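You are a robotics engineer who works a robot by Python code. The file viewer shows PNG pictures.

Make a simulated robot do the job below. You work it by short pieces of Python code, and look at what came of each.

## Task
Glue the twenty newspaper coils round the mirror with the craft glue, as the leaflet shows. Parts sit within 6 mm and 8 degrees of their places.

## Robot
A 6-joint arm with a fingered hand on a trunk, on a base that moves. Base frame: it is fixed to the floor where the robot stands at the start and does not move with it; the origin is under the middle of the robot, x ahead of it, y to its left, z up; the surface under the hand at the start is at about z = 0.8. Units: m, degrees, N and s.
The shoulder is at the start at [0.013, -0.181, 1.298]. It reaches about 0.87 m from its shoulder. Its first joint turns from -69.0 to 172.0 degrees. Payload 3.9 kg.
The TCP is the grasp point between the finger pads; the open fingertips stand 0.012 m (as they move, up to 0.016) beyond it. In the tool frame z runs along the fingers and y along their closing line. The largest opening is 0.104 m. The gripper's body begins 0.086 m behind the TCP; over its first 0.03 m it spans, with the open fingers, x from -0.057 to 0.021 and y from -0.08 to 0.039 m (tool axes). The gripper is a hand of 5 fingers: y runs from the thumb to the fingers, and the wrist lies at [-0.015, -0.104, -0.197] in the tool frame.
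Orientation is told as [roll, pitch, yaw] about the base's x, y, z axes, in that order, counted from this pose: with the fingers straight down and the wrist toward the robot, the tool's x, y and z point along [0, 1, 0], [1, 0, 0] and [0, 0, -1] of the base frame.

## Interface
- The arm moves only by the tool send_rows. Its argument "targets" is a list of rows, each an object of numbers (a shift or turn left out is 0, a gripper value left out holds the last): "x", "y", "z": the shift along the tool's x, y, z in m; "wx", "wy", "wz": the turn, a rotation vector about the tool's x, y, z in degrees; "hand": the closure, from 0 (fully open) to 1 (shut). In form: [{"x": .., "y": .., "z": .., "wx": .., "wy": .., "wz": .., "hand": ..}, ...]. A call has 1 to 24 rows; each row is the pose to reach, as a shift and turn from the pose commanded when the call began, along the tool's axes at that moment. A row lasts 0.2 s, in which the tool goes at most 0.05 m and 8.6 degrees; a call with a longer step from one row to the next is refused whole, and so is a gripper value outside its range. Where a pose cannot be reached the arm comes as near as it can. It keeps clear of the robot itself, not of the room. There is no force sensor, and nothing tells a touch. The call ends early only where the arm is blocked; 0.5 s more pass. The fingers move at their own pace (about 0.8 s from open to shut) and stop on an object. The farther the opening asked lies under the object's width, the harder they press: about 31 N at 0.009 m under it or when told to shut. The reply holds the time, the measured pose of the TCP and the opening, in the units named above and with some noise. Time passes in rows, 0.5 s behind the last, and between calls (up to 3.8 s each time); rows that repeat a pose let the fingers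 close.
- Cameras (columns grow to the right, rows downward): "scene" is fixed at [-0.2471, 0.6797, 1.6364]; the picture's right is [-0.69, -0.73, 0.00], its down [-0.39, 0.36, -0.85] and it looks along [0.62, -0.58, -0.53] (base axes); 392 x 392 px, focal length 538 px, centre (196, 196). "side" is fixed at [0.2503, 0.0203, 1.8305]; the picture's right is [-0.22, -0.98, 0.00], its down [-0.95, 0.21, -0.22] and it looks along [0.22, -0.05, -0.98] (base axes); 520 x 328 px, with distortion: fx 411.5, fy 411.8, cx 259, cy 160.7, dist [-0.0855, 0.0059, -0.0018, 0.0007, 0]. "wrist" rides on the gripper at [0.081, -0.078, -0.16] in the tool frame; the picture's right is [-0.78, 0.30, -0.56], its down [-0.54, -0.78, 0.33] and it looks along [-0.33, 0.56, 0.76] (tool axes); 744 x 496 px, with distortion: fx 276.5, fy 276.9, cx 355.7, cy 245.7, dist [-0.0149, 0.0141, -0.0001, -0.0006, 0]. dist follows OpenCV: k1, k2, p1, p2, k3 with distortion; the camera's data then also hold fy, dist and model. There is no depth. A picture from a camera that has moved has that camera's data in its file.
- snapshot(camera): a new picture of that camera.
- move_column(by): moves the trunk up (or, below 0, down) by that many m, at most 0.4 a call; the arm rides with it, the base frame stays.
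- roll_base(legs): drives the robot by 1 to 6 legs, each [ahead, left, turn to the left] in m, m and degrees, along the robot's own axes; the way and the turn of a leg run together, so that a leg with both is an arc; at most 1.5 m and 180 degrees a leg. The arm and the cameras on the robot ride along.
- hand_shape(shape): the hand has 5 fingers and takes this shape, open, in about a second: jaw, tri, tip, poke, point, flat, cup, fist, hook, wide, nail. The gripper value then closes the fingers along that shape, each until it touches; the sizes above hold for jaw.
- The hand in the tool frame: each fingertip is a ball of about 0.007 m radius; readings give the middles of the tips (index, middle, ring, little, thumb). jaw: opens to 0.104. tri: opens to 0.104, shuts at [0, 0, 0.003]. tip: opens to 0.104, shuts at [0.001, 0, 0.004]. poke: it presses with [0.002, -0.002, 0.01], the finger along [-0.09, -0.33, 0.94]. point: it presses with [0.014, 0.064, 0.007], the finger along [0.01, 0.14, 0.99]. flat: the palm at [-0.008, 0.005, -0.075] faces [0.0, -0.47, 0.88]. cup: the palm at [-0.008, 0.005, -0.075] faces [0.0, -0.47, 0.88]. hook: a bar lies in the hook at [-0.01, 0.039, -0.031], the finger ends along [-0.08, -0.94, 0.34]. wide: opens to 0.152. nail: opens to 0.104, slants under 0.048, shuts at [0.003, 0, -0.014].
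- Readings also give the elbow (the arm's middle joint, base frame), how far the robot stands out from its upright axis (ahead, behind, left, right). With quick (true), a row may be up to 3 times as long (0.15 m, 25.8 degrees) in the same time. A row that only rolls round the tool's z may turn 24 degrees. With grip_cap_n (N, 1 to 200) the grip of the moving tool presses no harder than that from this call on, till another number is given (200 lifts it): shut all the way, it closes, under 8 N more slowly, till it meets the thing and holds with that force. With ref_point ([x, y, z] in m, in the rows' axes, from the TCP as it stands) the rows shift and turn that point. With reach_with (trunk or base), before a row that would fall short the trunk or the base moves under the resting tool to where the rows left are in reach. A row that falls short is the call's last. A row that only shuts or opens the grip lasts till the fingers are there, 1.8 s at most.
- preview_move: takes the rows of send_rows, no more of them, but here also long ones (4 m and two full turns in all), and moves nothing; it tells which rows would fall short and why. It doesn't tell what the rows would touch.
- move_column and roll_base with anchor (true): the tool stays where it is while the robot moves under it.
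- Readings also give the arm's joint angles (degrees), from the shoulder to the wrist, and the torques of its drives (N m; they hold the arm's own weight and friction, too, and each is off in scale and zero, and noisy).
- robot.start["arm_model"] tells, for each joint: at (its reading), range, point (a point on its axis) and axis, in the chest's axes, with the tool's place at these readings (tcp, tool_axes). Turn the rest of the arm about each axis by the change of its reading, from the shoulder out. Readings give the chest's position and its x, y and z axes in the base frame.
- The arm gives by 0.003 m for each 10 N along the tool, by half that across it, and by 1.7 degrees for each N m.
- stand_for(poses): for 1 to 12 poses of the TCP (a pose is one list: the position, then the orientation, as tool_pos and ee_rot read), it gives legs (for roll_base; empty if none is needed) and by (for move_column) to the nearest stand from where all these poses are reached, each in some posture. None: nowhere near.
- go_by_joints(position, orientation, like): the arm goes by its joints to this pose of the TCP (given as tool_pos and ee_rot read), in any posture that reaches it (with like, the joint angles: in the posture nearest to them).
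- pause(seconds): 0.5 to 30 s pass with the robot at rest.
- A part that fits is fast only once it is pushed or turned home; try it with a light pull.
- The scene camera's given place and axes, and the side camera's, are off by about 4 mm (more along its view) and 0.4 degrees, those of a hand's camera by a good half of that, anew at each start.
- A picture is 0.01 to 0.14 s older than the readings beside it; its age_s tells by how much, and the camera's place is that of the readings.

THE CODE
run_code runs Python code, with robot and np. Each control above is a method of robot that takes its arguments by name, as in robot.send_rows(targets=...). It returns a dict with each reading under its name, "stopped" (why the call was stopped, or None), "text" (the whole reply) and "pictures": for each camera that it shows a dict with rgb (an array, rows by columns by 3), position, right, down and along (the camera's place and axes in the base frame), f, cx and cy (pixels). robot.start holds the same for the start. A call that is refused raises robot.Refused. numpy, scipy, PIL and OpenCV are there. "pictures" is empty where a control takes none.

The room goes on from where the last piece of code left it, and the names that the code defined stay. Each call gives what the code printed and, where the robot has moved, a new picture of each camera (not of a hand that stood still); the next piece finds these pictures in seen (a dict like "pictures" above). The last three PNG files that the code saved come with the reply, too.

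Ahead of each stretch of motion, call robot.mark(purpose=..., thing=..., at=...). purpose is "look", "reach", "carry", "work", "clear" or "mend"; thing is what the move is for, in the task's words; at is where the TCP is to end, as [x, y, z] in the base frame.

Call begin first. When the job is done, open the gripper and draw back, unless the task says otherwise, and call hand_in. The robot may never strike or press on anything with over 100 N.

Request:
begin()

```text
The code runs in /workdir/runs/start0.
time_s: 0.0
tool_pos: [0.4846, -0.295, 1.066]
ee_rot: [0.1, 0.0, -0.1]
opening: 0.1037
shape: jaw
fingertips: [[0.006, 0.0578, 0.003], [-0.0109, 0.0598, 0.004], [-0.0275, 0.0595, 0.0006], [-0.0435, 0.0569, -0.0189], [0.0003, -0.0588, 0.0019]]
joint angles: [26.4, 18.4, 0.0, 120.6, 18.9, -107.9, 9.7]
joint torques: [16.1, 5.97, -0.18, 5.81, -0.68, 0.6, 0.02]
elbow: [0.1768, -0.2848, 1.0276]
trunk travel left (down, up): [-0.4, 0.057]
robot x, y, heading: [0.0001, -0.001, -0.0]
stands out: [0.561, 0.284, 0.284, 0.357]
chest position: [-0.0259, -0.0039, 1.296]
chest axes: [[0.9999, 0.0, -0.0106], [0.0, 1.0, 0.0027], [0.0106, -0.0027, 0.9999]]
at 0 s; pictures: scene, wrist, side
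```

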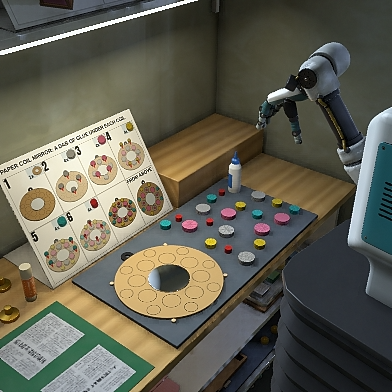

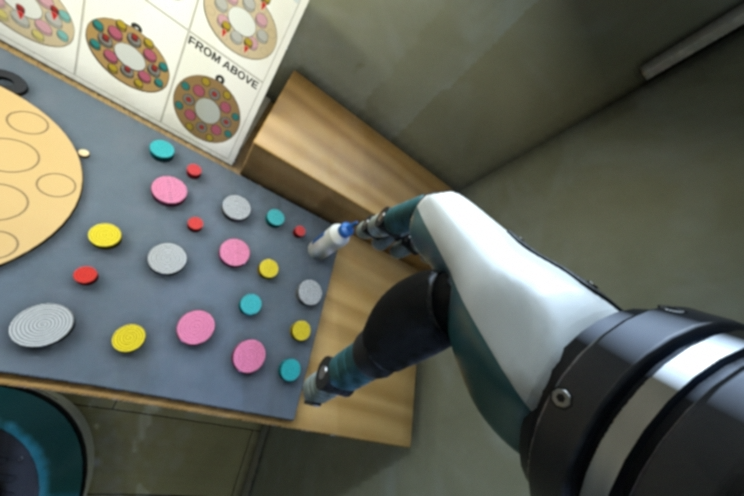

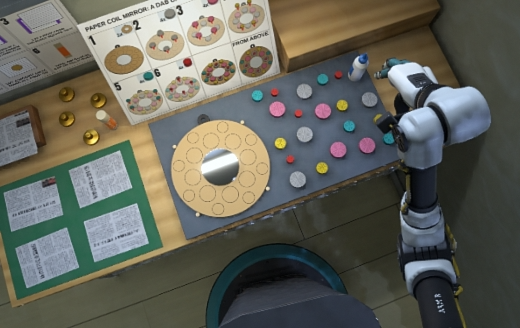

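```python
import cv2, json
from PIL import Image
print(robot.start.keys())
for k,v in robot.start.items():
    if k!='pictures': print(k, v)
P=robot.start['pictures']
for c in P:
    print(c,{k:(v if k!='rgb' else v.shape) for k,v in P[c].items()})
def up(im,box,s,name):
    x0,y0,x1,y1=box
    o=cv2.resize(im[y0:y1,x0:x1],None,fx=s,fy=s,interpolation=cv2.INTER_CUBIC)
    Image.fromarray(o).save(name); return o
up(P['side']['rgb'],(70,0,290,130),6,'a.png')
up(P['scene']['rgb'],(0,100,190,290),6,'b.png')
up(P['wrist']['rgb'],(0,0,330,170),4,'c.png')
```

```text
dict_keys(['stopped', 'text', 'time_s', 'tool_pos', 'ee_rot', 'opening', 'shape', 'fingertips', 'joint angles', 'joint torques', 'elbow', 'trunk travel left (down, up)', 'robot x, y, heading', 'stands out', 'chest position', 'chest axes', 'pictures', 'arm_model'])
stopped None
text time_s: 0.0
tool_pos: [0.4846, -0.295, 1.066]
ee_rot: [0.1, 0.0, -0.1]
opening: 0.1037
shape: jaw
fingertips: [[0.006, 0.0578, 0.003], [-0.0109, 0.0598, 0.004], [-0.0275, 0.0595, 0.0006], [-0.0435, 0.0569, -0.0189], [0.0003, -0.0588, 0.0019]]
joint angles: [26.4, 18.4, 0.0, 120.6, 18.9, -107.9, 9.7]
joint torques: [16.1, 5.97, -0.18, 5.81, -0.68, 0.6, 0.02]
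elbow: [0.1768, -0.2848, 1.0276]
trunk travel left (down, up): [-0.4, 0.057]
robot x, y, heading: [0.0001, -0.001, -0.0]
stands out: [0.561, 0.284, 0.284, 0.357]
chest position: [-0.0259, -0.0039, 1.296]
chest axes: [[0.9999, 0.0, -0.0106], [0.0, 1.0, 0.0027], [0.0106, -0.0027, 0.9999]]
time_s 0.0
tool_pos [0.4846, -0.295, 1.066]
ee_rot [0.1, 0.0, -0.1]
opening 0.1037
shape jaw
fingertips [[0.006, 0.0578, 0.003], [-0.0109, 0.0598, 0.004], [-0.0275, 0.0595, 0.0006], [-0.0435, 0.0569, -0.0189], [0.0003, -0.0588, 0.0019]]
joint angles [26.4, 18.4, 0.0, 120.6, 18.9, -107.9, 9.7]
joint torques [16.1, 5.97, -0.18, 5.81, -0.68, 0.6, 0.02]
elbow [0.1768, -0.2848, 1.0276]
trunk travel left (down, up) [-0.4, 0.057]
robot x, y, heading [0.0001, -0.001, -0.0]
stands out [0.561, 0.284, 0.284, 0.357]
chest position [-0.0259, -0.0039, 1.296]
chest axes [[0.9999, 0.0, -0.0106], [0.0, 1.0, 0.0027], [0.0106, -0.0027, 0.9999]]
arm_model {'at': [26.41, 18.42, 0.0, 120.61, 18.95, -107.94, 9.66], 'range': [[-66.0, 170.0], [-23.0, 147.0], [0.0, 0.0], [2.0, 144.0], [-164.0, 164.0], [-115.0, 115.0], [-172.0, 172.0]], 'point': [[0.0388, -0.1081, 0.0014], [0.0388, -0.1778, 0.0015], [0.0808, -0.2094, -0.0827], [0.2055, -0.2831, -0.2659], [0.2838, -0.2755, -0.2019], [0.4064, -0.3027, -0.0272], [0.44, -0.3029, -0.0708]], 'axis': [[0.0, -1.0, 0.0027], [-0.8952, -0.0012, -0.4456], [0.0, 0.0, 0.0], [-0.1409, -0.948, 0.2854], [0.5552, 0.1631, 0.8156], [0.1329, -0.9854, 0.1065], [0.6101, -0.0034, -0.7923]], 'slides': [False, False, False, False, False, False, False], 'tcp': [0.5129, -0.2885, -0.2234], 'tool_axes': [[0.0, 1.0, -0.0042], [0.9999, 0.0, 0.0104], [0.0104, -0.0042, -0.9999]]}
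scene {'position': array([-0.2471,  0.6797,  1.6364]), 'right': array([-0.6867, -0.727 ,  0.    ]), 'down': array([-0.3859,  0.3645, -0.8475]), 'along': array([ 0.6161, -0.582 , -0.5308]), 'f': 538.5, 'cx': 196.0, 'cy': 196.0, 'age_s': 0.038, 'rgb': (392, 392, 3)}
wrist {'position': array([ 0.4079, -0.2135,  1.2234]), 'right': array([ 0.2962, -0.7772,  0.5551]), 'down': array([-0.7772, -0.534 , -0.3329]), 'along': array([ 0.5551, -0.3328, -0.7622]), 'f': 276.5, 'cx': 355.7, 'cy': 245.7, 'fy': 276.9, 'dist': array([-0.0149,  0.0141, -0.0001, -0.0006,  0.    ]), 'model': 'radial', 'age_s': 0.053, 'rgb': (496, 744, 3)}
side {'position': array([0.2503, 0.0203, 1.8305]), 'right': array([-0.2173, -0.9761,  0.    ]), 'down': array([-0.952 ,  0.2119, -0.2209]), 'along': array([ 0.2157, -0.048 , -0.9753]), 'f': 411.5, 'cx': 259.0, 'cy': 160.7, 'fy': 411.8, 'dist': array([-0.0855,  0.0059, -0.0018,  0.0007,  0.    ]), 'model': 'radial', 'age_s': 0.047, 'rgb': (328, 520, 3)}
at 0 s; pictures: a.png, b.png, c.png
```

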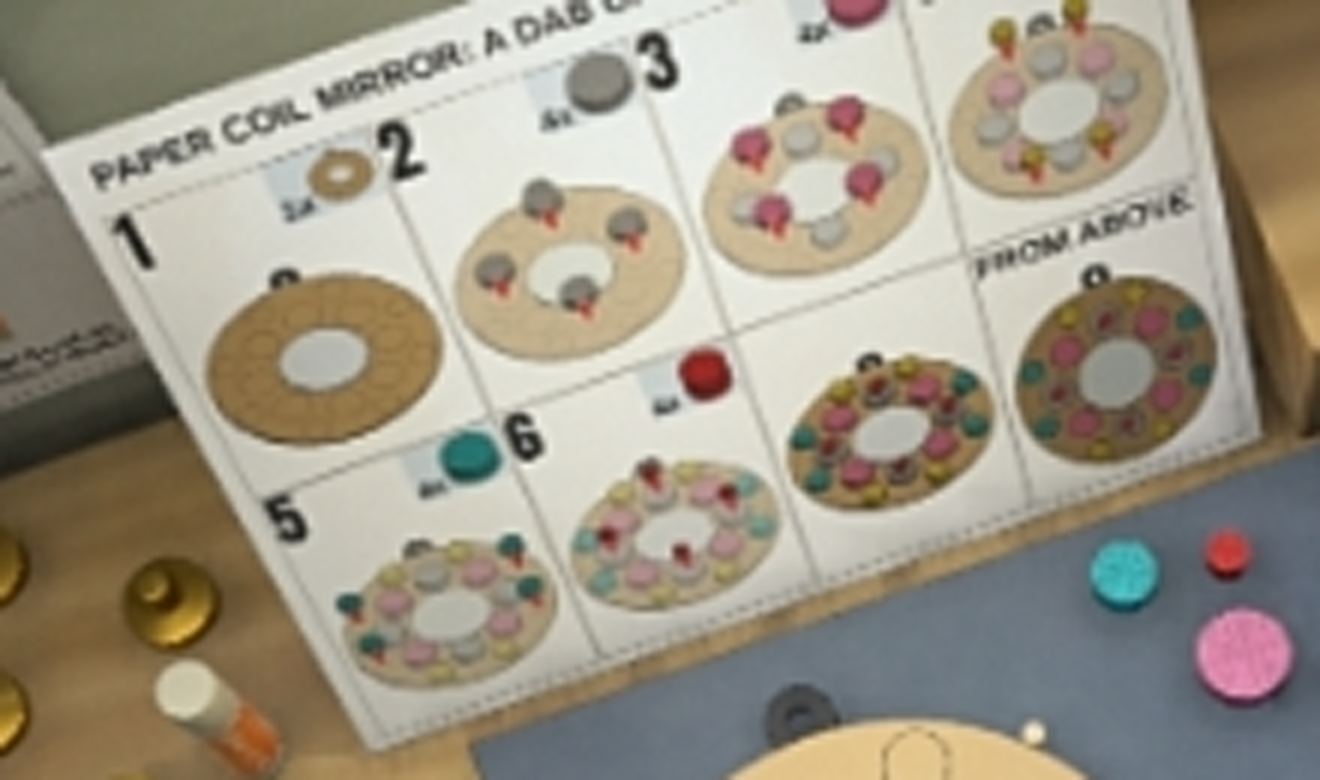

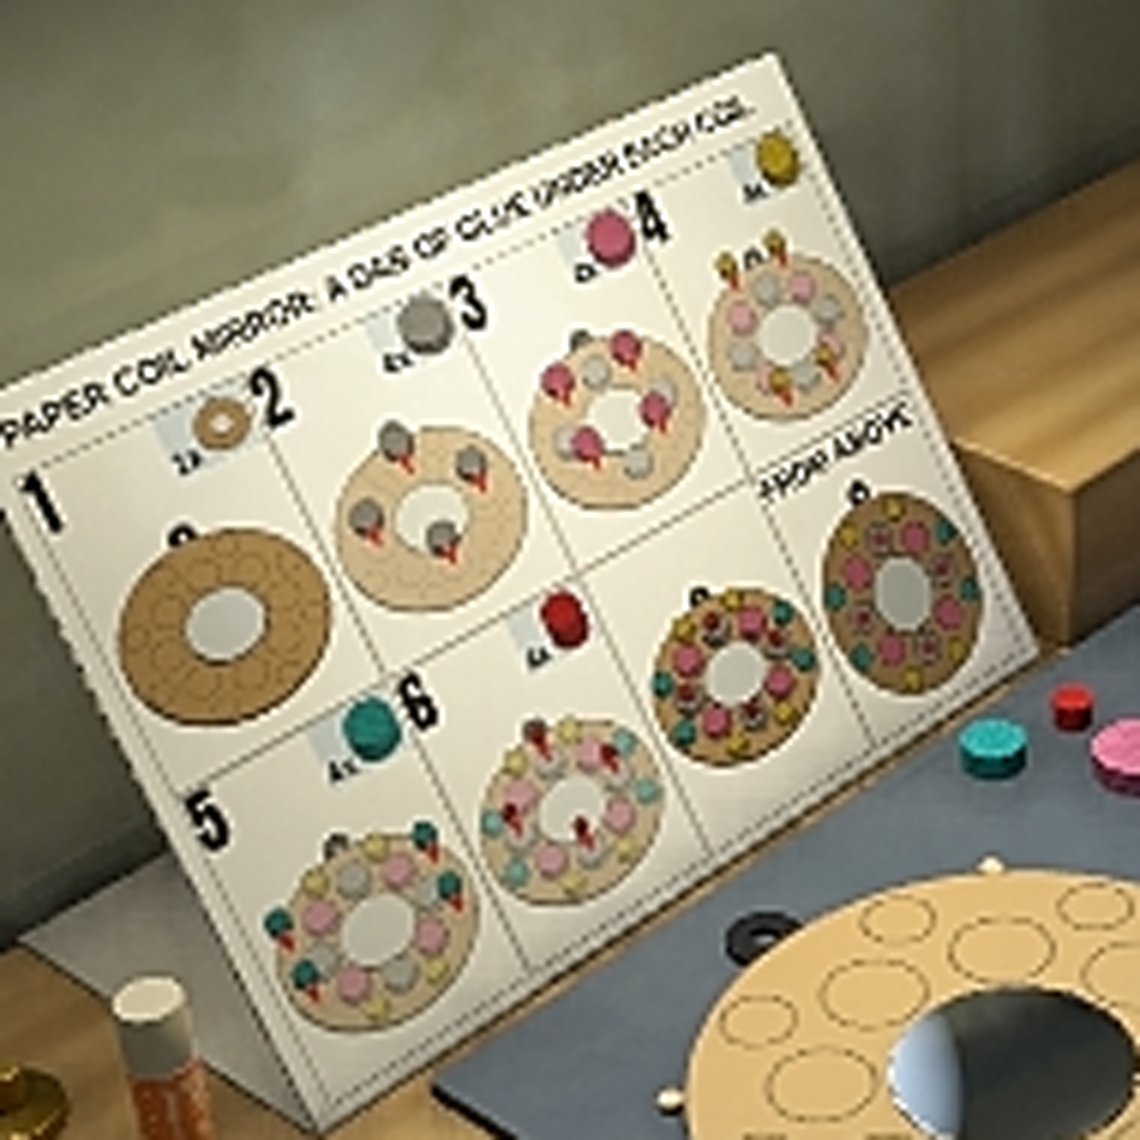

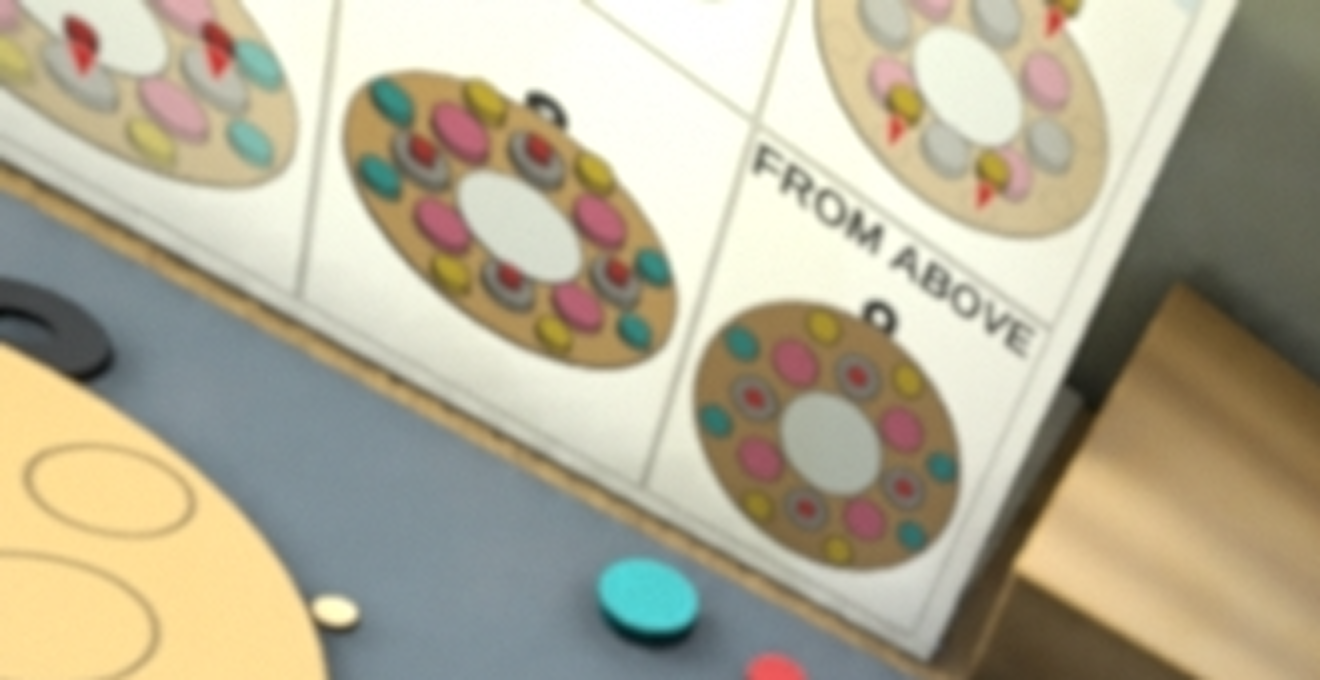

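```python
import time
def avgshot(cam,n=6):
    ims=[]
    for i in range(n):
        r=robot.snapshot(camera=cam); p=r['pictures'][cam]; ims.append(p['rgb'].astype(np.float32))
    p=dict(p); p['rgb']=np.clip(np.mean(ims,0)+.5,0,255).astype(np.uint8); return p,r
S0={}
for c in ['scene','side','wrist']:
    S0[c],r=avgshot(c,6)
print(r['text'])
up(S0['side']['rgb'],(140,40,420,250),5,'a.png')
up(S0['scene']['rgb'],(70,140,330,350),5,'b.png')
up(S0['wrist']['rgb'],(0,100,420,430),3,'c.png')
```

```text
taken
at 0 s; pictures: a.png, b.png, c.png
```

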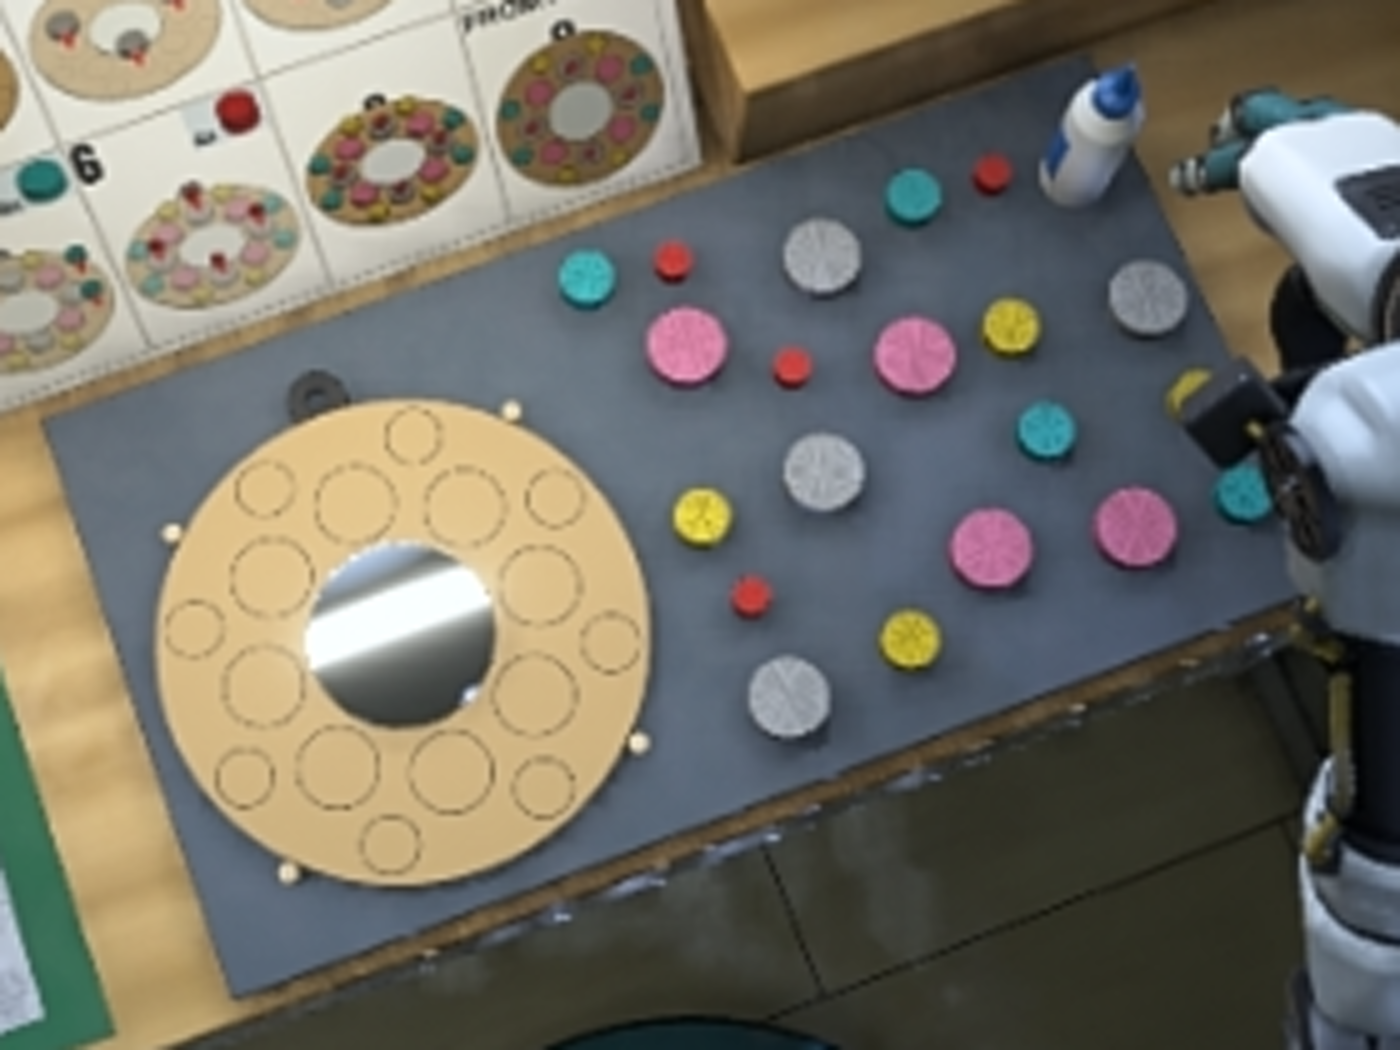

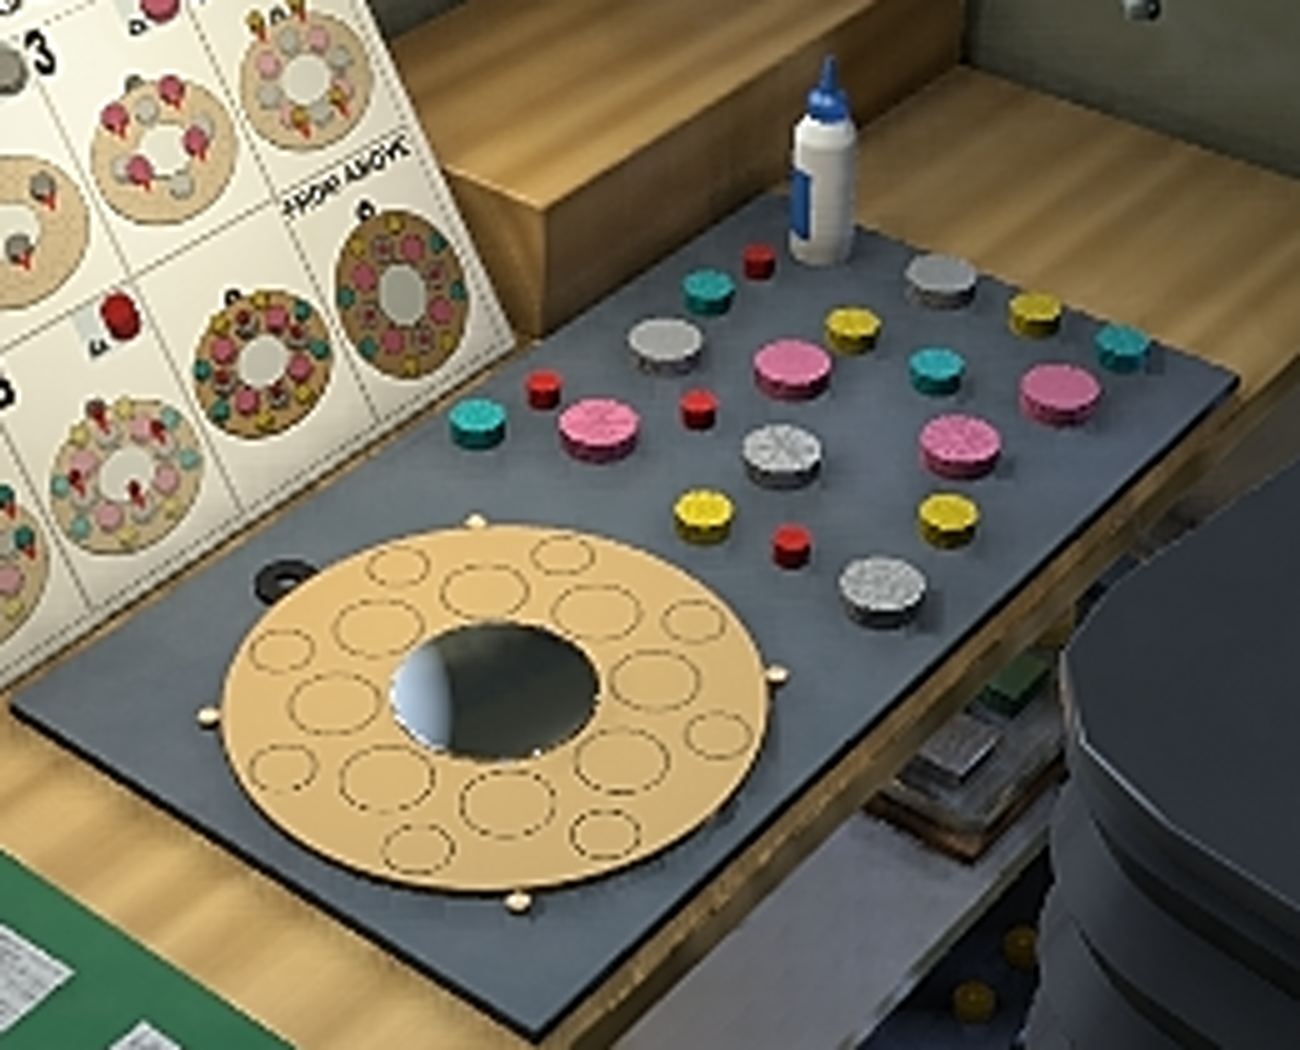

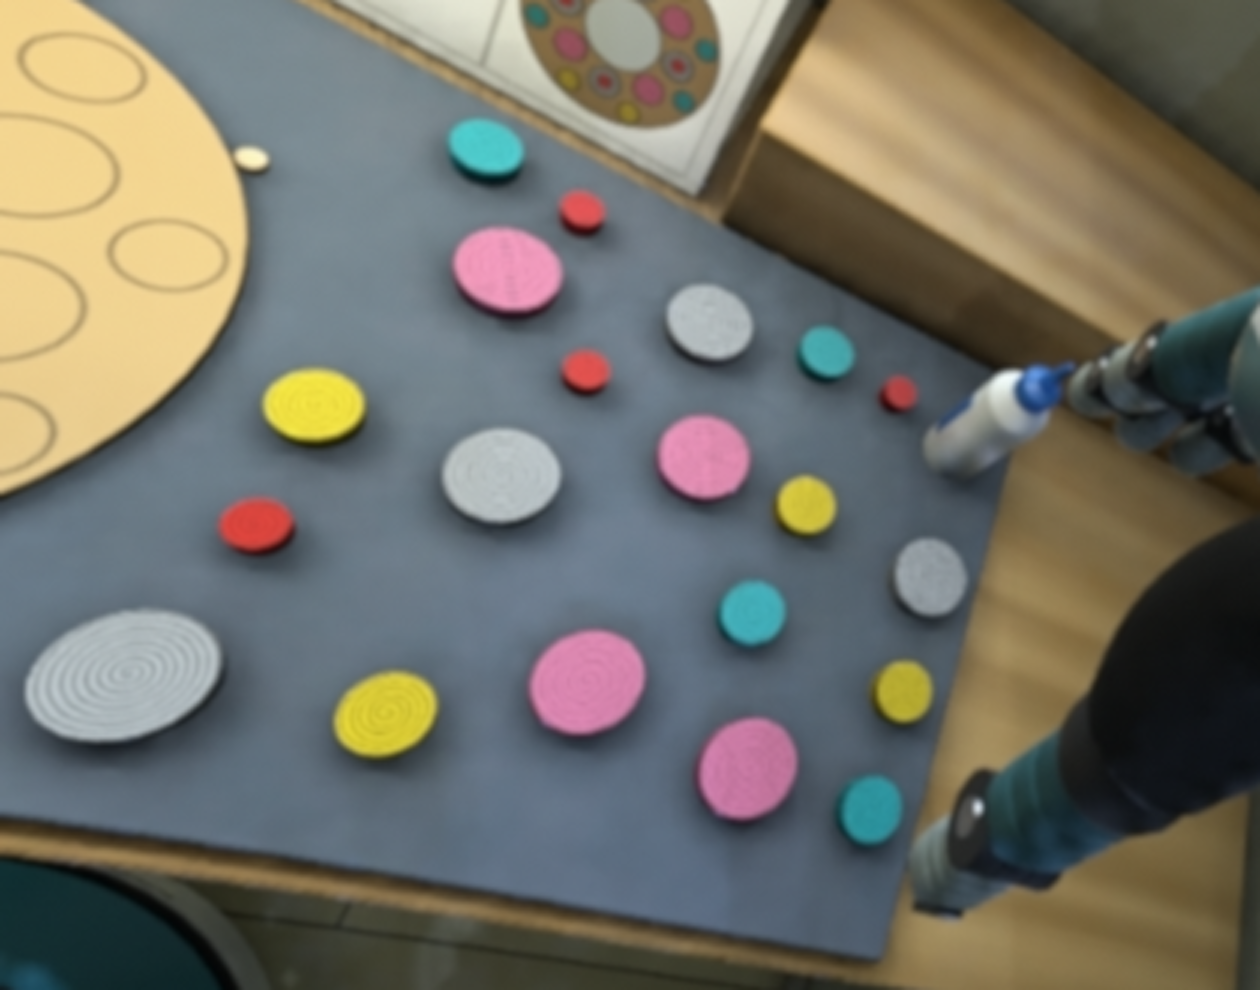

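```python
from scipy.spatial.transform import Rotation as Rot
from scipy.optimize import least_squares
np.set_printoptions(precision=4,suppress=True,linewidth=160)
def camR(p):
    R=np.array([p['right'],p['down'],p['along']],float).T
    u,s,vt=np.linalg.svd(R); return u@vt
def camK(p): return np.array([[p['f'],0,p['cx']],[0,p.get('fy',p['f']),p['cy']],[0,0,1.]])
def camD(p): return np.array(p.get('dist',np.zeros(5)),float)
def proj(p,X):
    X=np.atleast_2d(np.array(X,float)); Xc=(X-p['position'])@camR(p)
    x=Xc[:,0]/Xc[:,2]; y=Xc[:,1]/Xc[:,2]; k1,k2,p1,p2,k3=camD(p); r2=x*x+y*y
    f=1+k1*r2+k2*r2**2+k3*r2**3
    xd=x*f+2*p1*x*y+p2*(r2+2*x*x); yd=y*f+p1*(r2+2*y*y)+2*p2*x*y
    K=camK(p); return np.c_[K[0,0]*xd+K[0,2],K[1,1]*yd+K[1,2]]
def rays(p,uv):
    uv=np.atleast_2d(np.array(uv,float))
    n=cv2.undistortPointsIter(uv.reshape(-1,1,2),camK(p),camD(p),None,None,(3,50,1e-9)).reshape(-1,2)
    d=np.c_[n,np.ones(len(n))]@camR(p).T; return d/np.linalg.norm(d,axis=1)[:,None]
def onz(p,uv,z):
    d=rays(p,uv); t=(z-p['position'][2])/d[:,2]; return p['position']+d*t[:,None]
def tri(obs):
    A=np.zeros((3,3));b=np.zeros(3)
    for p,uv in obs:
        d=rays(p,uv)[0]; M=np.eye(3)-np.outer(d,d); A+=M; b+=M@p['position']
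    X=np.linalg.solve(A,b); return X,[ (proj(p,X)[0]-uv).round(1) for p,uv in obs]
# coordinates in continuous px (pixel centre = i+0.5) read from the enlargements
sd=lambda x,y:np.array([140+x/5,40+y/5]); sc=lambda x,y:np.array([70+x/5,140+y/5]); wr=lambda x,y:np.array([x/3,100+y/3])
C={'t1':((586,277),(477,415),(486,148)),'r1':((673,260),(543,382),(582,210)),'p1':((686,344),(599,421),(508,269)),
'g1':((822,256),(665,339),(709,321)),'t2':((913,195),(708,285),(826,351)),'r2':((993,173),(759,255),(899,393)),
'r3':((792,366),(698,402),(586,370)),'p2':((915,355),(792,361),(704,457)),'y1':((1011,325),(852,323),(806,504)),
'g2':((1148,297),(941,274),(930,577)),'y2':(None,(1035,307),(903,691)),'t3':((1243,494),(1122,341),(871,809)),
't4':((1046,430),(937,364),(752,612)),'g3':((824,471),(782,447),(501,475)),'y3':((702,516),(703,508),(314,404)),
'r4':((751,596),(791,539),(256,524)),'g4':((789,697),(882,582),(123,676)),'y4':((911,639),(948,513),(386,714)),
'p3':((991,547),(960,438),(587,682)),'p4':((1136,527),(1059,387),(748,768)),
'pinA':((511,410),(476,521),(251,158)),'pinB':((639,742),(777,675),None),'pinC':((289,873),(518,901),None),'pinD':((172,532),(208,716),None),
'tip':((1133,66),(830,56),(1073,367)),'hang':((318,398),(287,581),None),
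'mat1':((42,420),(10,706),None),'mat2':((234,997),(538,1030),None),'mat3':(None,(1238,375),(882,958)),
'boxtop':((745,95),(543,208),(762,130)),'cardR':((700,163),(516,345),(697,192))}
X0={}
for k,(a,b,c) in C.items():
    obs=[]
    if a: obs.append((S0['side'],sd(*a)))
    if b: obs.append((S0['scene'],sc(*b)))
    if c: obs.append((S0['wrist'],wr(*c)))
    X0[k],e=tri(obs); print(k,X0[k],[tuple(x) for x in np.array(e).tolist()])
```

```text
t1 [ 0.6462 -0.0599  0.8262] [(-1.2, -0.9), (1.7, 0.6), (0.2, -0.7)]
r1 [ 0.6458 -0.106   0.8262] [(-1.3, -0.9), (1.7, 0.5), (0.2, -0.4)]
p1 [ 0.5984 -0.1021  0.8273] [(-1.2, -0.8), (1.5, 0.4), (0.3, -0.3)]
g1 [ 0.6305 -0.1816  0.8274] [(-1.5, -0.8), (1.6, 0.3), (0.5, -0.1)]
t2 [ 0.6531 -0.2368  0.8281] [(-1.4, -0.7), (1.5, 0.3), (0.5, -0.2)]
r2 [ 0.6566 -0.2818  0.8273] [(-1.4, -0.8), (1.5, 0.3), (0.4, -0.2)]
r3 [ 0.5755 -0.1526  0.8269] [(-1.3, -0.9), (1.6, 0.3), (0.1, -0.3)]
p2 [ 0.567  -0.2155  0.8284] [(-1.3, -0.9), (1.6, 0.3), (0.3, -0.3)]
y1 [ 0.5722 -0.2682  0.8273] [(-1.5, -0.7), (1.4, 0.1), (0.6, 0.1)]
g2 [ 0.5718 -0.3424  0.8275] [(-1.5, -0.7), (1.5, 0.2), (0.6, -0.1)]
y2 [ 0.514  -0.3513  0.8285] [(0.6, 0.1), (-0.2, -1.1)]
t3 [ 0.459  -0.3614  0.8276] [(-1.3, -0.9), (1.2, 0.1), (0.2, 0.5)]
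t4 [ 0.5134 -0.271   0.8276] [(-1.4, -0.8), (1.3, 0.1), (0.4, 0.3)]
g3 [ 0.5165 -0.1544  0.8283] [(-1.4, -0.7), (1.5, 0.1), (0.6, -0.0)]
y3 [ 0.5079 -0.0889  0.8273] [(-1.3, -1.0), (1.6, 0.2), (0.1, 0.2)]
r4 [ 0.4622 -0.1038  0.8259] [(-1.2, -0.9), (1.4, 0.1), (0.1, 0.5)]
g4 [ 0.4074 -0.1096  0.8279] [(-1.4, -0.8), (1.4, 0.0), (0.8, 0.4)]
y4 [ 0.4232 -0.1761  0.8262] [(-1.5, -0.8), (1.4, 0.0), (0.6, 0.5)]
p3 [ 0.4594 -0.2273  0.8281] [(-1.3, -0.7), (1.4, 0.0), (0.6, -0.0)]
p4 [ 0.4543 -0.3022  0.8274] [(-1.5, -0.9), (1.4, 0.1), (0.4, 0.4)]
pinA [ 0.5863 -0.0069  0.8181] [(-1.2, -0.8), (1.6, 0.4), (0.2, -0.2)]
pinB [ 0.4035 -0.0335  0.8162] [(-1.1, -0.9), (1.5, 0.2)]
pinC [0.3773 0.1496 0.8161] [(-1.2, -0.9), (1.7, 0.4)]
pinD [0.561  0.1759 0.8163] [(-1.1, -0.9), (1.5, 0.5)]
tip [ 0.6497 -0.3274  0.9416] [(-1.5, -0.8), (1.5, 0.4), (0.7, -0.5)]
hang [0.6156 0.0894 0.8155] [(-1.2, -0.9), (1.5, 0.4)]
mat1 [0.6379 0.2337 0.808 ] [(-1.0, -0.8), (1.3, 0.5)]
mat2 [0.3233 0.1877 0.8108] [(-0.9, -0.7), (1.4, 0.3)]
mat3 [ 0.4087 -0.3975  0.8138] [(0.5, -0.1), (-0.4, -1.0)]
boxtop [ 0.6977 -0.1533  0.8919] [(-1.0, -0.9), (1.5, 0.7), (0.1, -0.8)]
cardR [ 0.7033 -0.1353  0.8097] [(-1.1, -0.9), (1.2, 0.2), (-0.1, 0.3)]
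at 0 s; pictures: none, as the robot has not moved
```

```python
from scipy.ndimage import map_coordinates, gaussian_filter1d
def samp(im,uv):
    uv=np.asarray(uv); sh=uv.shape[:-1]; u=uv.reshape(-1,2)
    o=np.stack([map_coordinates(im[...,c].astype(np.float32),[u[:,1]-.5,u[:,0]-.5],order=1,mode='constant',cval=np.nan) for c in range(3)],-1)
    return o.reshape(sh+(3,))
def ortho(p,cx,cy,z,half,res=0.0005,name=None):
    if np.isscalar(half): half=(half,half)
    xs=np.arange(half[0],-half[0],-res)+cx; ys=np.arange(half[1],-half[1],-res)+cy
    G=np.stack(np.meshgrid(xs,ys,indexing='ij'),-1); X=np.concatenate([G,np.full(G.shape[:2]+(1,),z)],-1)
    uv=proj(p,X.reshape(-1,3)).reshape(G.shape[:2]+(2,)).astype(np.float32)-.5
    behind=((X-p['position'])@p['along'])<0.01; uv[behind]=-10
    o=cv2.remap(p['rgb'],uv[...,0],uv[...,1],cv2.INTER_CUBIC)
    if name: Image.fromarray(o).save(name)
    return o
def fitcirc(p,c,r,kind,w=0.005,iters=3,n=72,fixr=False):
    c=np.array(c,float); ang=np.arange(n)*2*np.pi/n; D=np.c_[np.cos(ang),np.sin(ang),np.zeros(n)]
    for it in range(iters):
        ww=w if it==0 else max(w*0.6,0.003)
        rr=np.linspace(max(r-ww,0.001),r+ww,61)
        X=c+D[:,None,:]*rr[None,:,None]
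        if ((X.reshape(-1,3)-p['position'])@p['along']).min()<0.03: return None
        v=samp(p['rgb'],proj(p,X.reshape(-1,3)).reshape(n,-1,2))
        ok=~np.isnan(v).any((1,2)); v=np.nan_to_num(v)
        if kind=='ring':
            L=gaussian_filter1d(v.mean(2),1.5,axis=1,mode='nearest'); bg=np.maximum(L[:,:1],0)*np.linspace(1,0,61)+L[:,-1:]*np.linspace(0,1,61)
            s=(bg-L)/(bg+5); thr=0.03
            ok&=np.abs(L[:,0]-L[:,-1])<0.25*L[:,0]
        else:
            g=gaussian_filter1d(v,2.5,axis=1,order=1,mode='nearest')
            if kind=='edge': s=np.linalg.norm(g,axis=2)
            else: s=np.linalg.norm(g,axis=2)*(g.max(2)+g.min(2)<0)
            thr=0.6
        i=s.argmax(1); m=s.max(1); ok&=(m>thr)&(i>1)&(i<59)
        if ok.sum()<n*0.35: return None
        wt=np.clip(s-0.7*m[:,None],0,None)*(np.abs(np.arange(61)[None]-i[:,None])<12); re=(wt*rr).sum(1)/(wt.sum(1)+1e-9)
        pts=(c+D*re[:,None])[ok,:2]
        f=lambda q:np.linalg.norm(pts-q[:2],axis=1)-(r if fixr else q[2])
        o=least_squares(f,[c[0],c[1],r],loss='cauchy',f_scale=0.0004)
        c[:2]=o.x[:2]
        if not fixr: r=o.x[2]
    res=f(o.x); return dict(c=c,r=r,uv=proj(p,c)[0],inl=float((np.abs(res)<0.0008).sum()/n),rms=float(np.median(np.abs(res))))
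RAD={'g':0.020,'p':0.020,'y':0.0145,'t':0.0145,'r':0.009}
coils=[k for k in C if k[0] in RAD and k[1].isdigit()]
OBS=[]  # (view,name,uv,sigma)
VIEWS={'side':S0['side'],'scene':S0['scene'],'w0':S0['wrist']}
for k in coils:
    out=[]
    for vn,f,j in (('side',sd,0),('scene',sc,1),('w0',wr,2)):
        if C[k][j] is None or (k=='t3' and vn=='side'): continue
        p=VIEWS[vn]; c=onz(p,f(*C[k][j]),0.8275)[0]
        o=fitcirc(p,c,RAD[k[0]],'top',w=0.004)
        if o: OBS.append((vn,k,o['uv'],0.3 if vn!='scene' else 0.5)); out.append((vn,round(o['r']*1e3,1),round(o['inl'],2),(o['uv']-f(*C[k][j])).round(1).tolist()))
    print(k,out)
ortho(S0['side'],0.49,-0.08,0.817,(0.22,0.36),0.0005,'a.png');
up(S0['scene']['rgb'],(215,140,255,200),16,'b.png');
```

```text
t1 [('side', np.float64(13.9), 0.82, [0.2, -0.1]), ('scene', np.float64(14.2), 0.64, [0.1, 0.1]), ('w0', np.float64(14.1), 1.0, [0.5, -0.5])]
r1 [('side', np.float64(8.5), 0.78, [0.1, 0.0]), ('scene', np.float64(9.1), 0.64, [0.1, -0.2]), ('w0', np.float64(9.1), 0.94, [0.4, -0.4])]
p1 [('side', np.float64(19.7), 0.96, [0.2, 0.1]), ('scene', np.float64(20.2), 0.71, [-0.0, 0.2]), ('w0', np.float64(20.1), 1.0, [0.5, -0.1])]
g1 [('side', np.float64(19.9), 0.97, [0.1, -0.2]), ('scene', np.float64(20.1), 0.62, [0.1, -0.0]), ('w0', np.float64(20.1), 1.0, [0.7, 0.2])]
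t2 [('side', np.float64(13.9), 0.94, [0.2, -0.0]), ('scene', np.float64(14.1), 0.6, [0.2, -0.0]), ('w0', np.float64(14.2), 0.99, [0.6, 0.1])]
r2 [('side', np.float64(8.8), 0.86, [0.1, -0.3]), ('scene', np.float64(8.5), 0.53, [-0.2, -0.2]), ('w0', np.float64(9.2), 0.79, [0.6, -0.2])]
r3 [('side', np.float64(8.6), 0.83, [0.2, -0.1]), ('scene', np.float64(9.2), 0.65, [0.3, -0.1]), ('w0', np.float64(9.0), 1.0, [0.3, -0.2])]
p2 [('side', np.float64(20.0), 0.9, [0.1, -0.1]), ('scene', np.float64(20.3), 0.78, [0.1, 0.2]), ('w0', np.float64(20.1), 1.0, [0.5, -0.2])]
y1 [('side', np.float64(14.1), 0.9, [0.1, 0.1]), ('scene', np.float64(14.2), 0.68, [0.3, -0.1]), ('w0', np.float64(14.2), 1.0, [0.4, 0.2])]
g2 [('side', np.float64(20.1), 0.94, [0.0, -0.0]), ('scene', np.float64(20.1), 0.44, [0.1, -0.1]), ('w0', np.float64(20.2), 1.0, [0.5, -0.1])]
y2 [('scene', np.float64(14.1), 0.67, [0.1, -0.1]), ('w0', np.float64(14.3), 1.0, [0.8, 0.1])]
t3 [('scene', np.float64(14.4), 0.53, [0.4, -0.3]), ('w0', np.float64(14.0), 1.0, [0.6, 0.2])]
t4 [('side', np.float64(14.0), 0.97, [0.2, -0.1]), ('scene', np.float64(13.9), 0.56, [0.0, -0.1]), ('w0', np.float64(14.1), 1.0, [0.6, 0.1])]
g3 [('side', np.float64(20.0), 0.96, [0.0, 0.1]), ('scene', np.float64(20.1), 0.65, [-0.1, 0.3]), ('w0', np.float64(20.0), 1.0, [0.8, -0.1])]
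y3 [('side', np.float64(13.8), 0.89, [0.1, -0.0]), ('scene', np.float64(14.2), 0.72, [0.2, 0.2]), ('w0', np.float64(14.2), 1.0, [0.4, 0.2])]
r4 [('side', np.float64(8.2), 0.75, [-0.0, -0.1]), ('scene', np.float64(9.2), 0.71, [0.2, -0.2]), ('w0', np.float64(9.1), 1.0, [0.1, -0.1])]
g4 [('side', np.float64(19.9), 0.93, [0.1, 0.0]), ('scene', np.float64(20.1), 0.78, [0.1, 0.3]), ('w0', np.float64(19.9), 1.0, [1.9, -0.7])]
y4 [('side', np.float64(14.1), 0.94, [-0.0, 0.0]), ('scene', np.float64(14.0), 0.82, [0.1, -0.2]), ('w0', np.float64(14.1), 1.0, [0.3, -0.2])]
p3 [('side', np.float64(19.9), 0.94, [0.3, 0.1]), ('scene', np.float64(20.3), 0.74, [0.1, 0.2]), ('w0', np.float64(20.0), 1.0, [0.8, -0.3])]
p4 [('side', np.float64(20.0), 0.92, [0.1, -0.1]), ('scene', np.float64(20.2), 0.6, [0.3, -0.1]), ('w0', np.float64(20.1), 1.0, [0.6, -0.2])]
at 0 s; pictures: a.png, b.png
```

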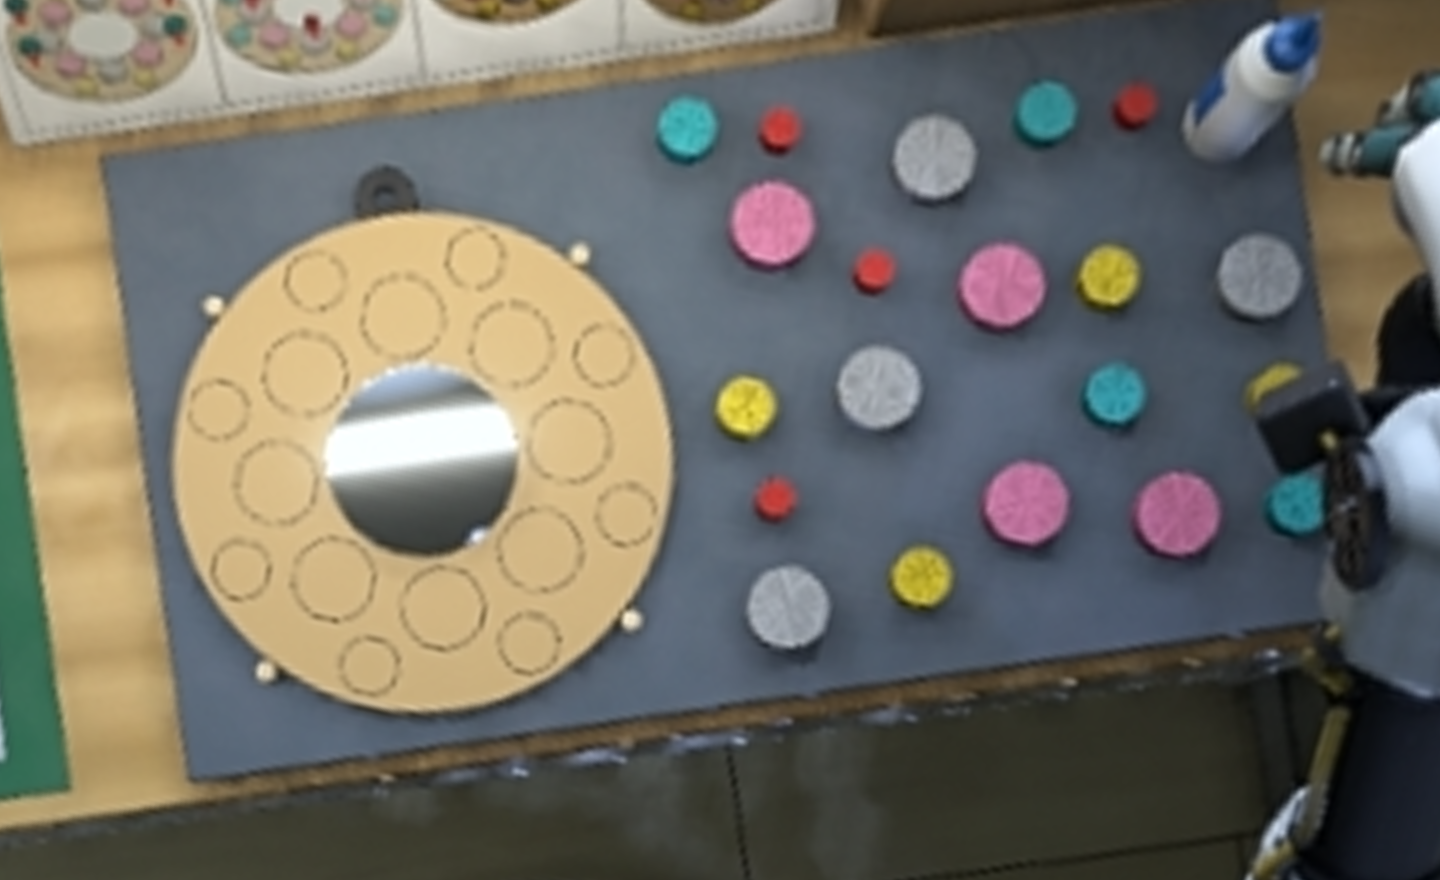

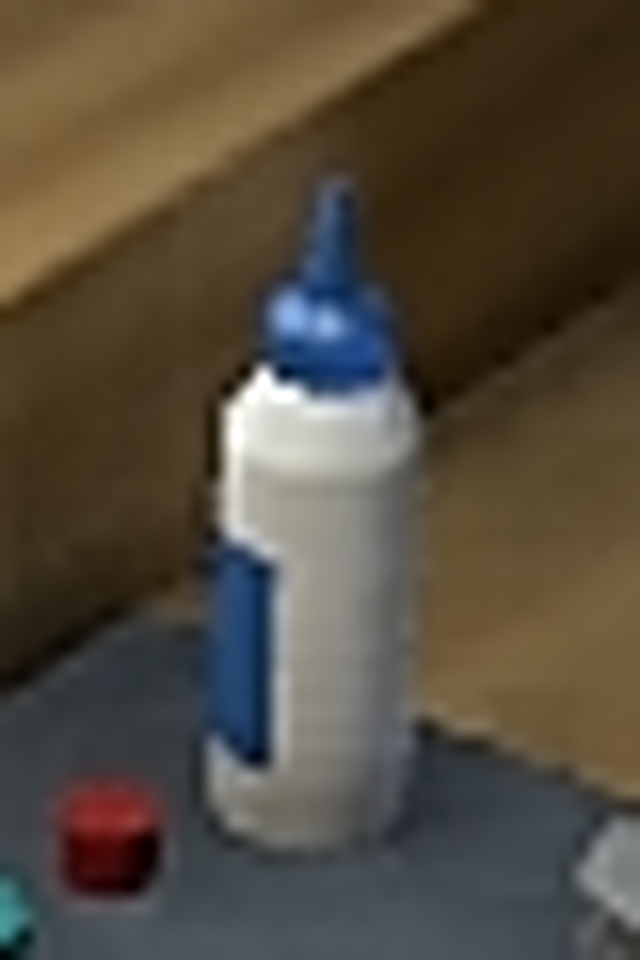

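```python
BC=np.array([0.479,0.068]); BA=7.8
def ringpos(name,bc,ba,ri=0.073,ro=0.104):
    i=int(name[1]); 
    if name[0]=='I': a=np.radians(ba+45*i); r=ri
    else: a=np.radians(ba+22.5+45*i); r=ro
    return np.array([bc[0]+r*np.cos(a),bc[1]+r*np.sin(a)])
rings=['I%d'%i for i in range(8)]+['O%d'%i for i in range(8)]
cen={'side':onz(S0['side'],sd(401,635),0.817)[0][:2],'scene':onz(S0['scene'],sc(495,688),0.817)[0][:2],'w0':np.array([0.482,0.071])}
print(cen)
for vn in ['side','scene','w0']:
    p=VIEWS[vn]
    for k in rings:
        c=np.r_[ringpos(k,cen[vn],BA),0.817]
        o=fitcirc(p,c,0.021 if k[0]=='I' else 0.015,'ring',w=0.0045)
        if o:
            print(vn,k,o['c'],round(o['r']*1e3,1),round(o['inl'],2),((o['c']-c)*1e3).round(1))
            if o['inl']>0.5: OBS.append((vn,k,o['uv'],0.2))
    if vn!='w0':
        o=fitcirc(p,np.r_[cen[vn],0.817],0.125,'edge',w=0.004); print('board',o)
```

```text
{'side': array([0.4798, 0.0694]), 'scene': array([0.4888, 0.0703]), 'w0': array([0.482, 0.071])}
side I0 [0.5515 0.0788 0.817 ] 20.4 0.92 [-0.6 -0.4  0. ]
side I1 [0.5231 0.1276 0.817 ] 20.5 0.9 [-0.8  0.1  0. ]
side I2 [0.4688 0.1419 0.817 ] 20.3 0.93 [-1.   0.2  0. ]
side I3 [0.4205 0.1133 0.817 ] 20.3 0.99 [-1.1 -0.2  0. ]
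side I4 [0.4061 0.0586 0.817 ] 20.3 0.94 [-1.4 -0.9  0. ]
side I5 [0.4349 0.0101 0.817 ] 20.4 0.92 [-0.8 -1.1  0. ]
side I6 [ 0.4895 -0.0042  0.817 ] 20.3 0.92 [-0.2 -1.2  0. ]
side I7 [0.5378 0.0245 0.817 ] 20.4 0.85 [-0.1 -0.7  0. ]
side O0 [0.5697 0.1224 0.817 ] 14.4 0.96 [0.1 0.6 0. ]
side O1 [0.5052 0.171  0.817 ] 14.4 0.93 [-1.   1.1  0. ]
side O2 [0.4251 0.1597 0.817 ] 14.1 0.99 [-2.2  0.6  0. ]
side O3 [0.3771 0.0954 0.817 ] 14.1 1.0 [-2.1 -0.3  0. ]
side O4 [0.3885 0.0156 0.817 ] 14.8 1.0 [-1.4 -1.3  0. ]
side O5 [ 0.4527 -0.0331  0.817 ] 14.7 0.92 [-0.7 -1.8  0. ]
side O6 [ 0.5324 -0.0217  0.817 ] 14.4 0.94 [ 0.2 -1.3  0. ]
side O7 [0.5807 0.0426 0.817 ] 14.1 0.83 [ 0.3 -0.4  0. ]
board {'c': array([0.4791, 0.0689, 0.817 ]), 'r': np.float64(0.1246316606042864), 'uv': array([220.4227, 167.2127]), 'inl': 0.9444444444444444, 'rms': 0.0002339199181787821}
scene I0 [0.5592 0.082  0.817 ] 20.5 0.75 [-1.9  1.8  0. ]
scene I1 [0.5307 0.1309 0.817 ] 20.3 0.88 [-2.2  2.5  0. ]
scene I2 [0.4757 0.1449 0.817 ] 20.5 0.86 [-3.2  2.3  0. ]
scene I3 [0.4271 0.1165 0.817 ] 20.4 0.88 [-3.6  2.1  0. ]
scene I4 [0.4127 0.0616 0.817 ] 20.5 0.93 [-3.8  1.2  0. ]
scene I5 [0.4418 0.013  0.817 ] 20.3 0.94 [-2.9  0.9  0. ]
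scene I6 [ 0.4968 -0.0012  0.817 ] 20.4 0.75 [-1.9  0.8  0. ]
scene I7 [0.5456 0.0276 0.817 ] 20.5 0.81 [-1.3  1.5  0. ]
scene O0 [0.5773 0.1258 0.817 ] 14.5 0.88 [-1.3  3.   0. ]
scene O1 [0.5125 0.1741 0.817 ] 14.4 0.85 [-2.7  3.2  0. ]
scene O2 [0.432  0.1631 0.817 ] 14.4 0.93 [-4.4  3.   0. ]
scene O3 [0.3835 0.0986 0.817 ] 14.4 0.99 [-4.7  1.9  0. ]
scene O4 [0.3948 0.0182 0.817 ] 14.6 0.9 [-4.2  0.4  0. ]
scene O5 [ 0.4598 -0.03    0.817 ] 14.8 0.88 [-2.6  0.3  0. ]
scene O6 [ 0.5406 -0.0191  0.817 ] 14.5 0.92 [-0.6  0.4  0. ]
scene O7 [0.5892 0.0457 0.817 ] 14.6 0.75 [-0.2  1.8  0. ]
board {'c': array([0.4861, 0.0722, 0.817 ]), 'r': np.float64(0.12529138476826499), 'uv': array([169.1358, 278.5483]), 'inl': 0.7222222222222222, 'rms': 0.0004370998959284944}
w0 I6 [0.4927 0.0002 0.817 ] 20.5 0.43 [0.8 1.5 0. ]
w0 I7 [0.5411 0.0288 0.817 ] 20.4 0.57 [1.  1.9 0. ]
w0 O6 [ 0.536  -0.0178  0.817 ] 14.5 1.0 [1.5 1.  0. ]
w0 O7 [0.5845 0.0466 0.817 ] 14.5 1.0 [1.9 2.  0. ]
at 0 s; pictures: none, as the robot has not moved
```

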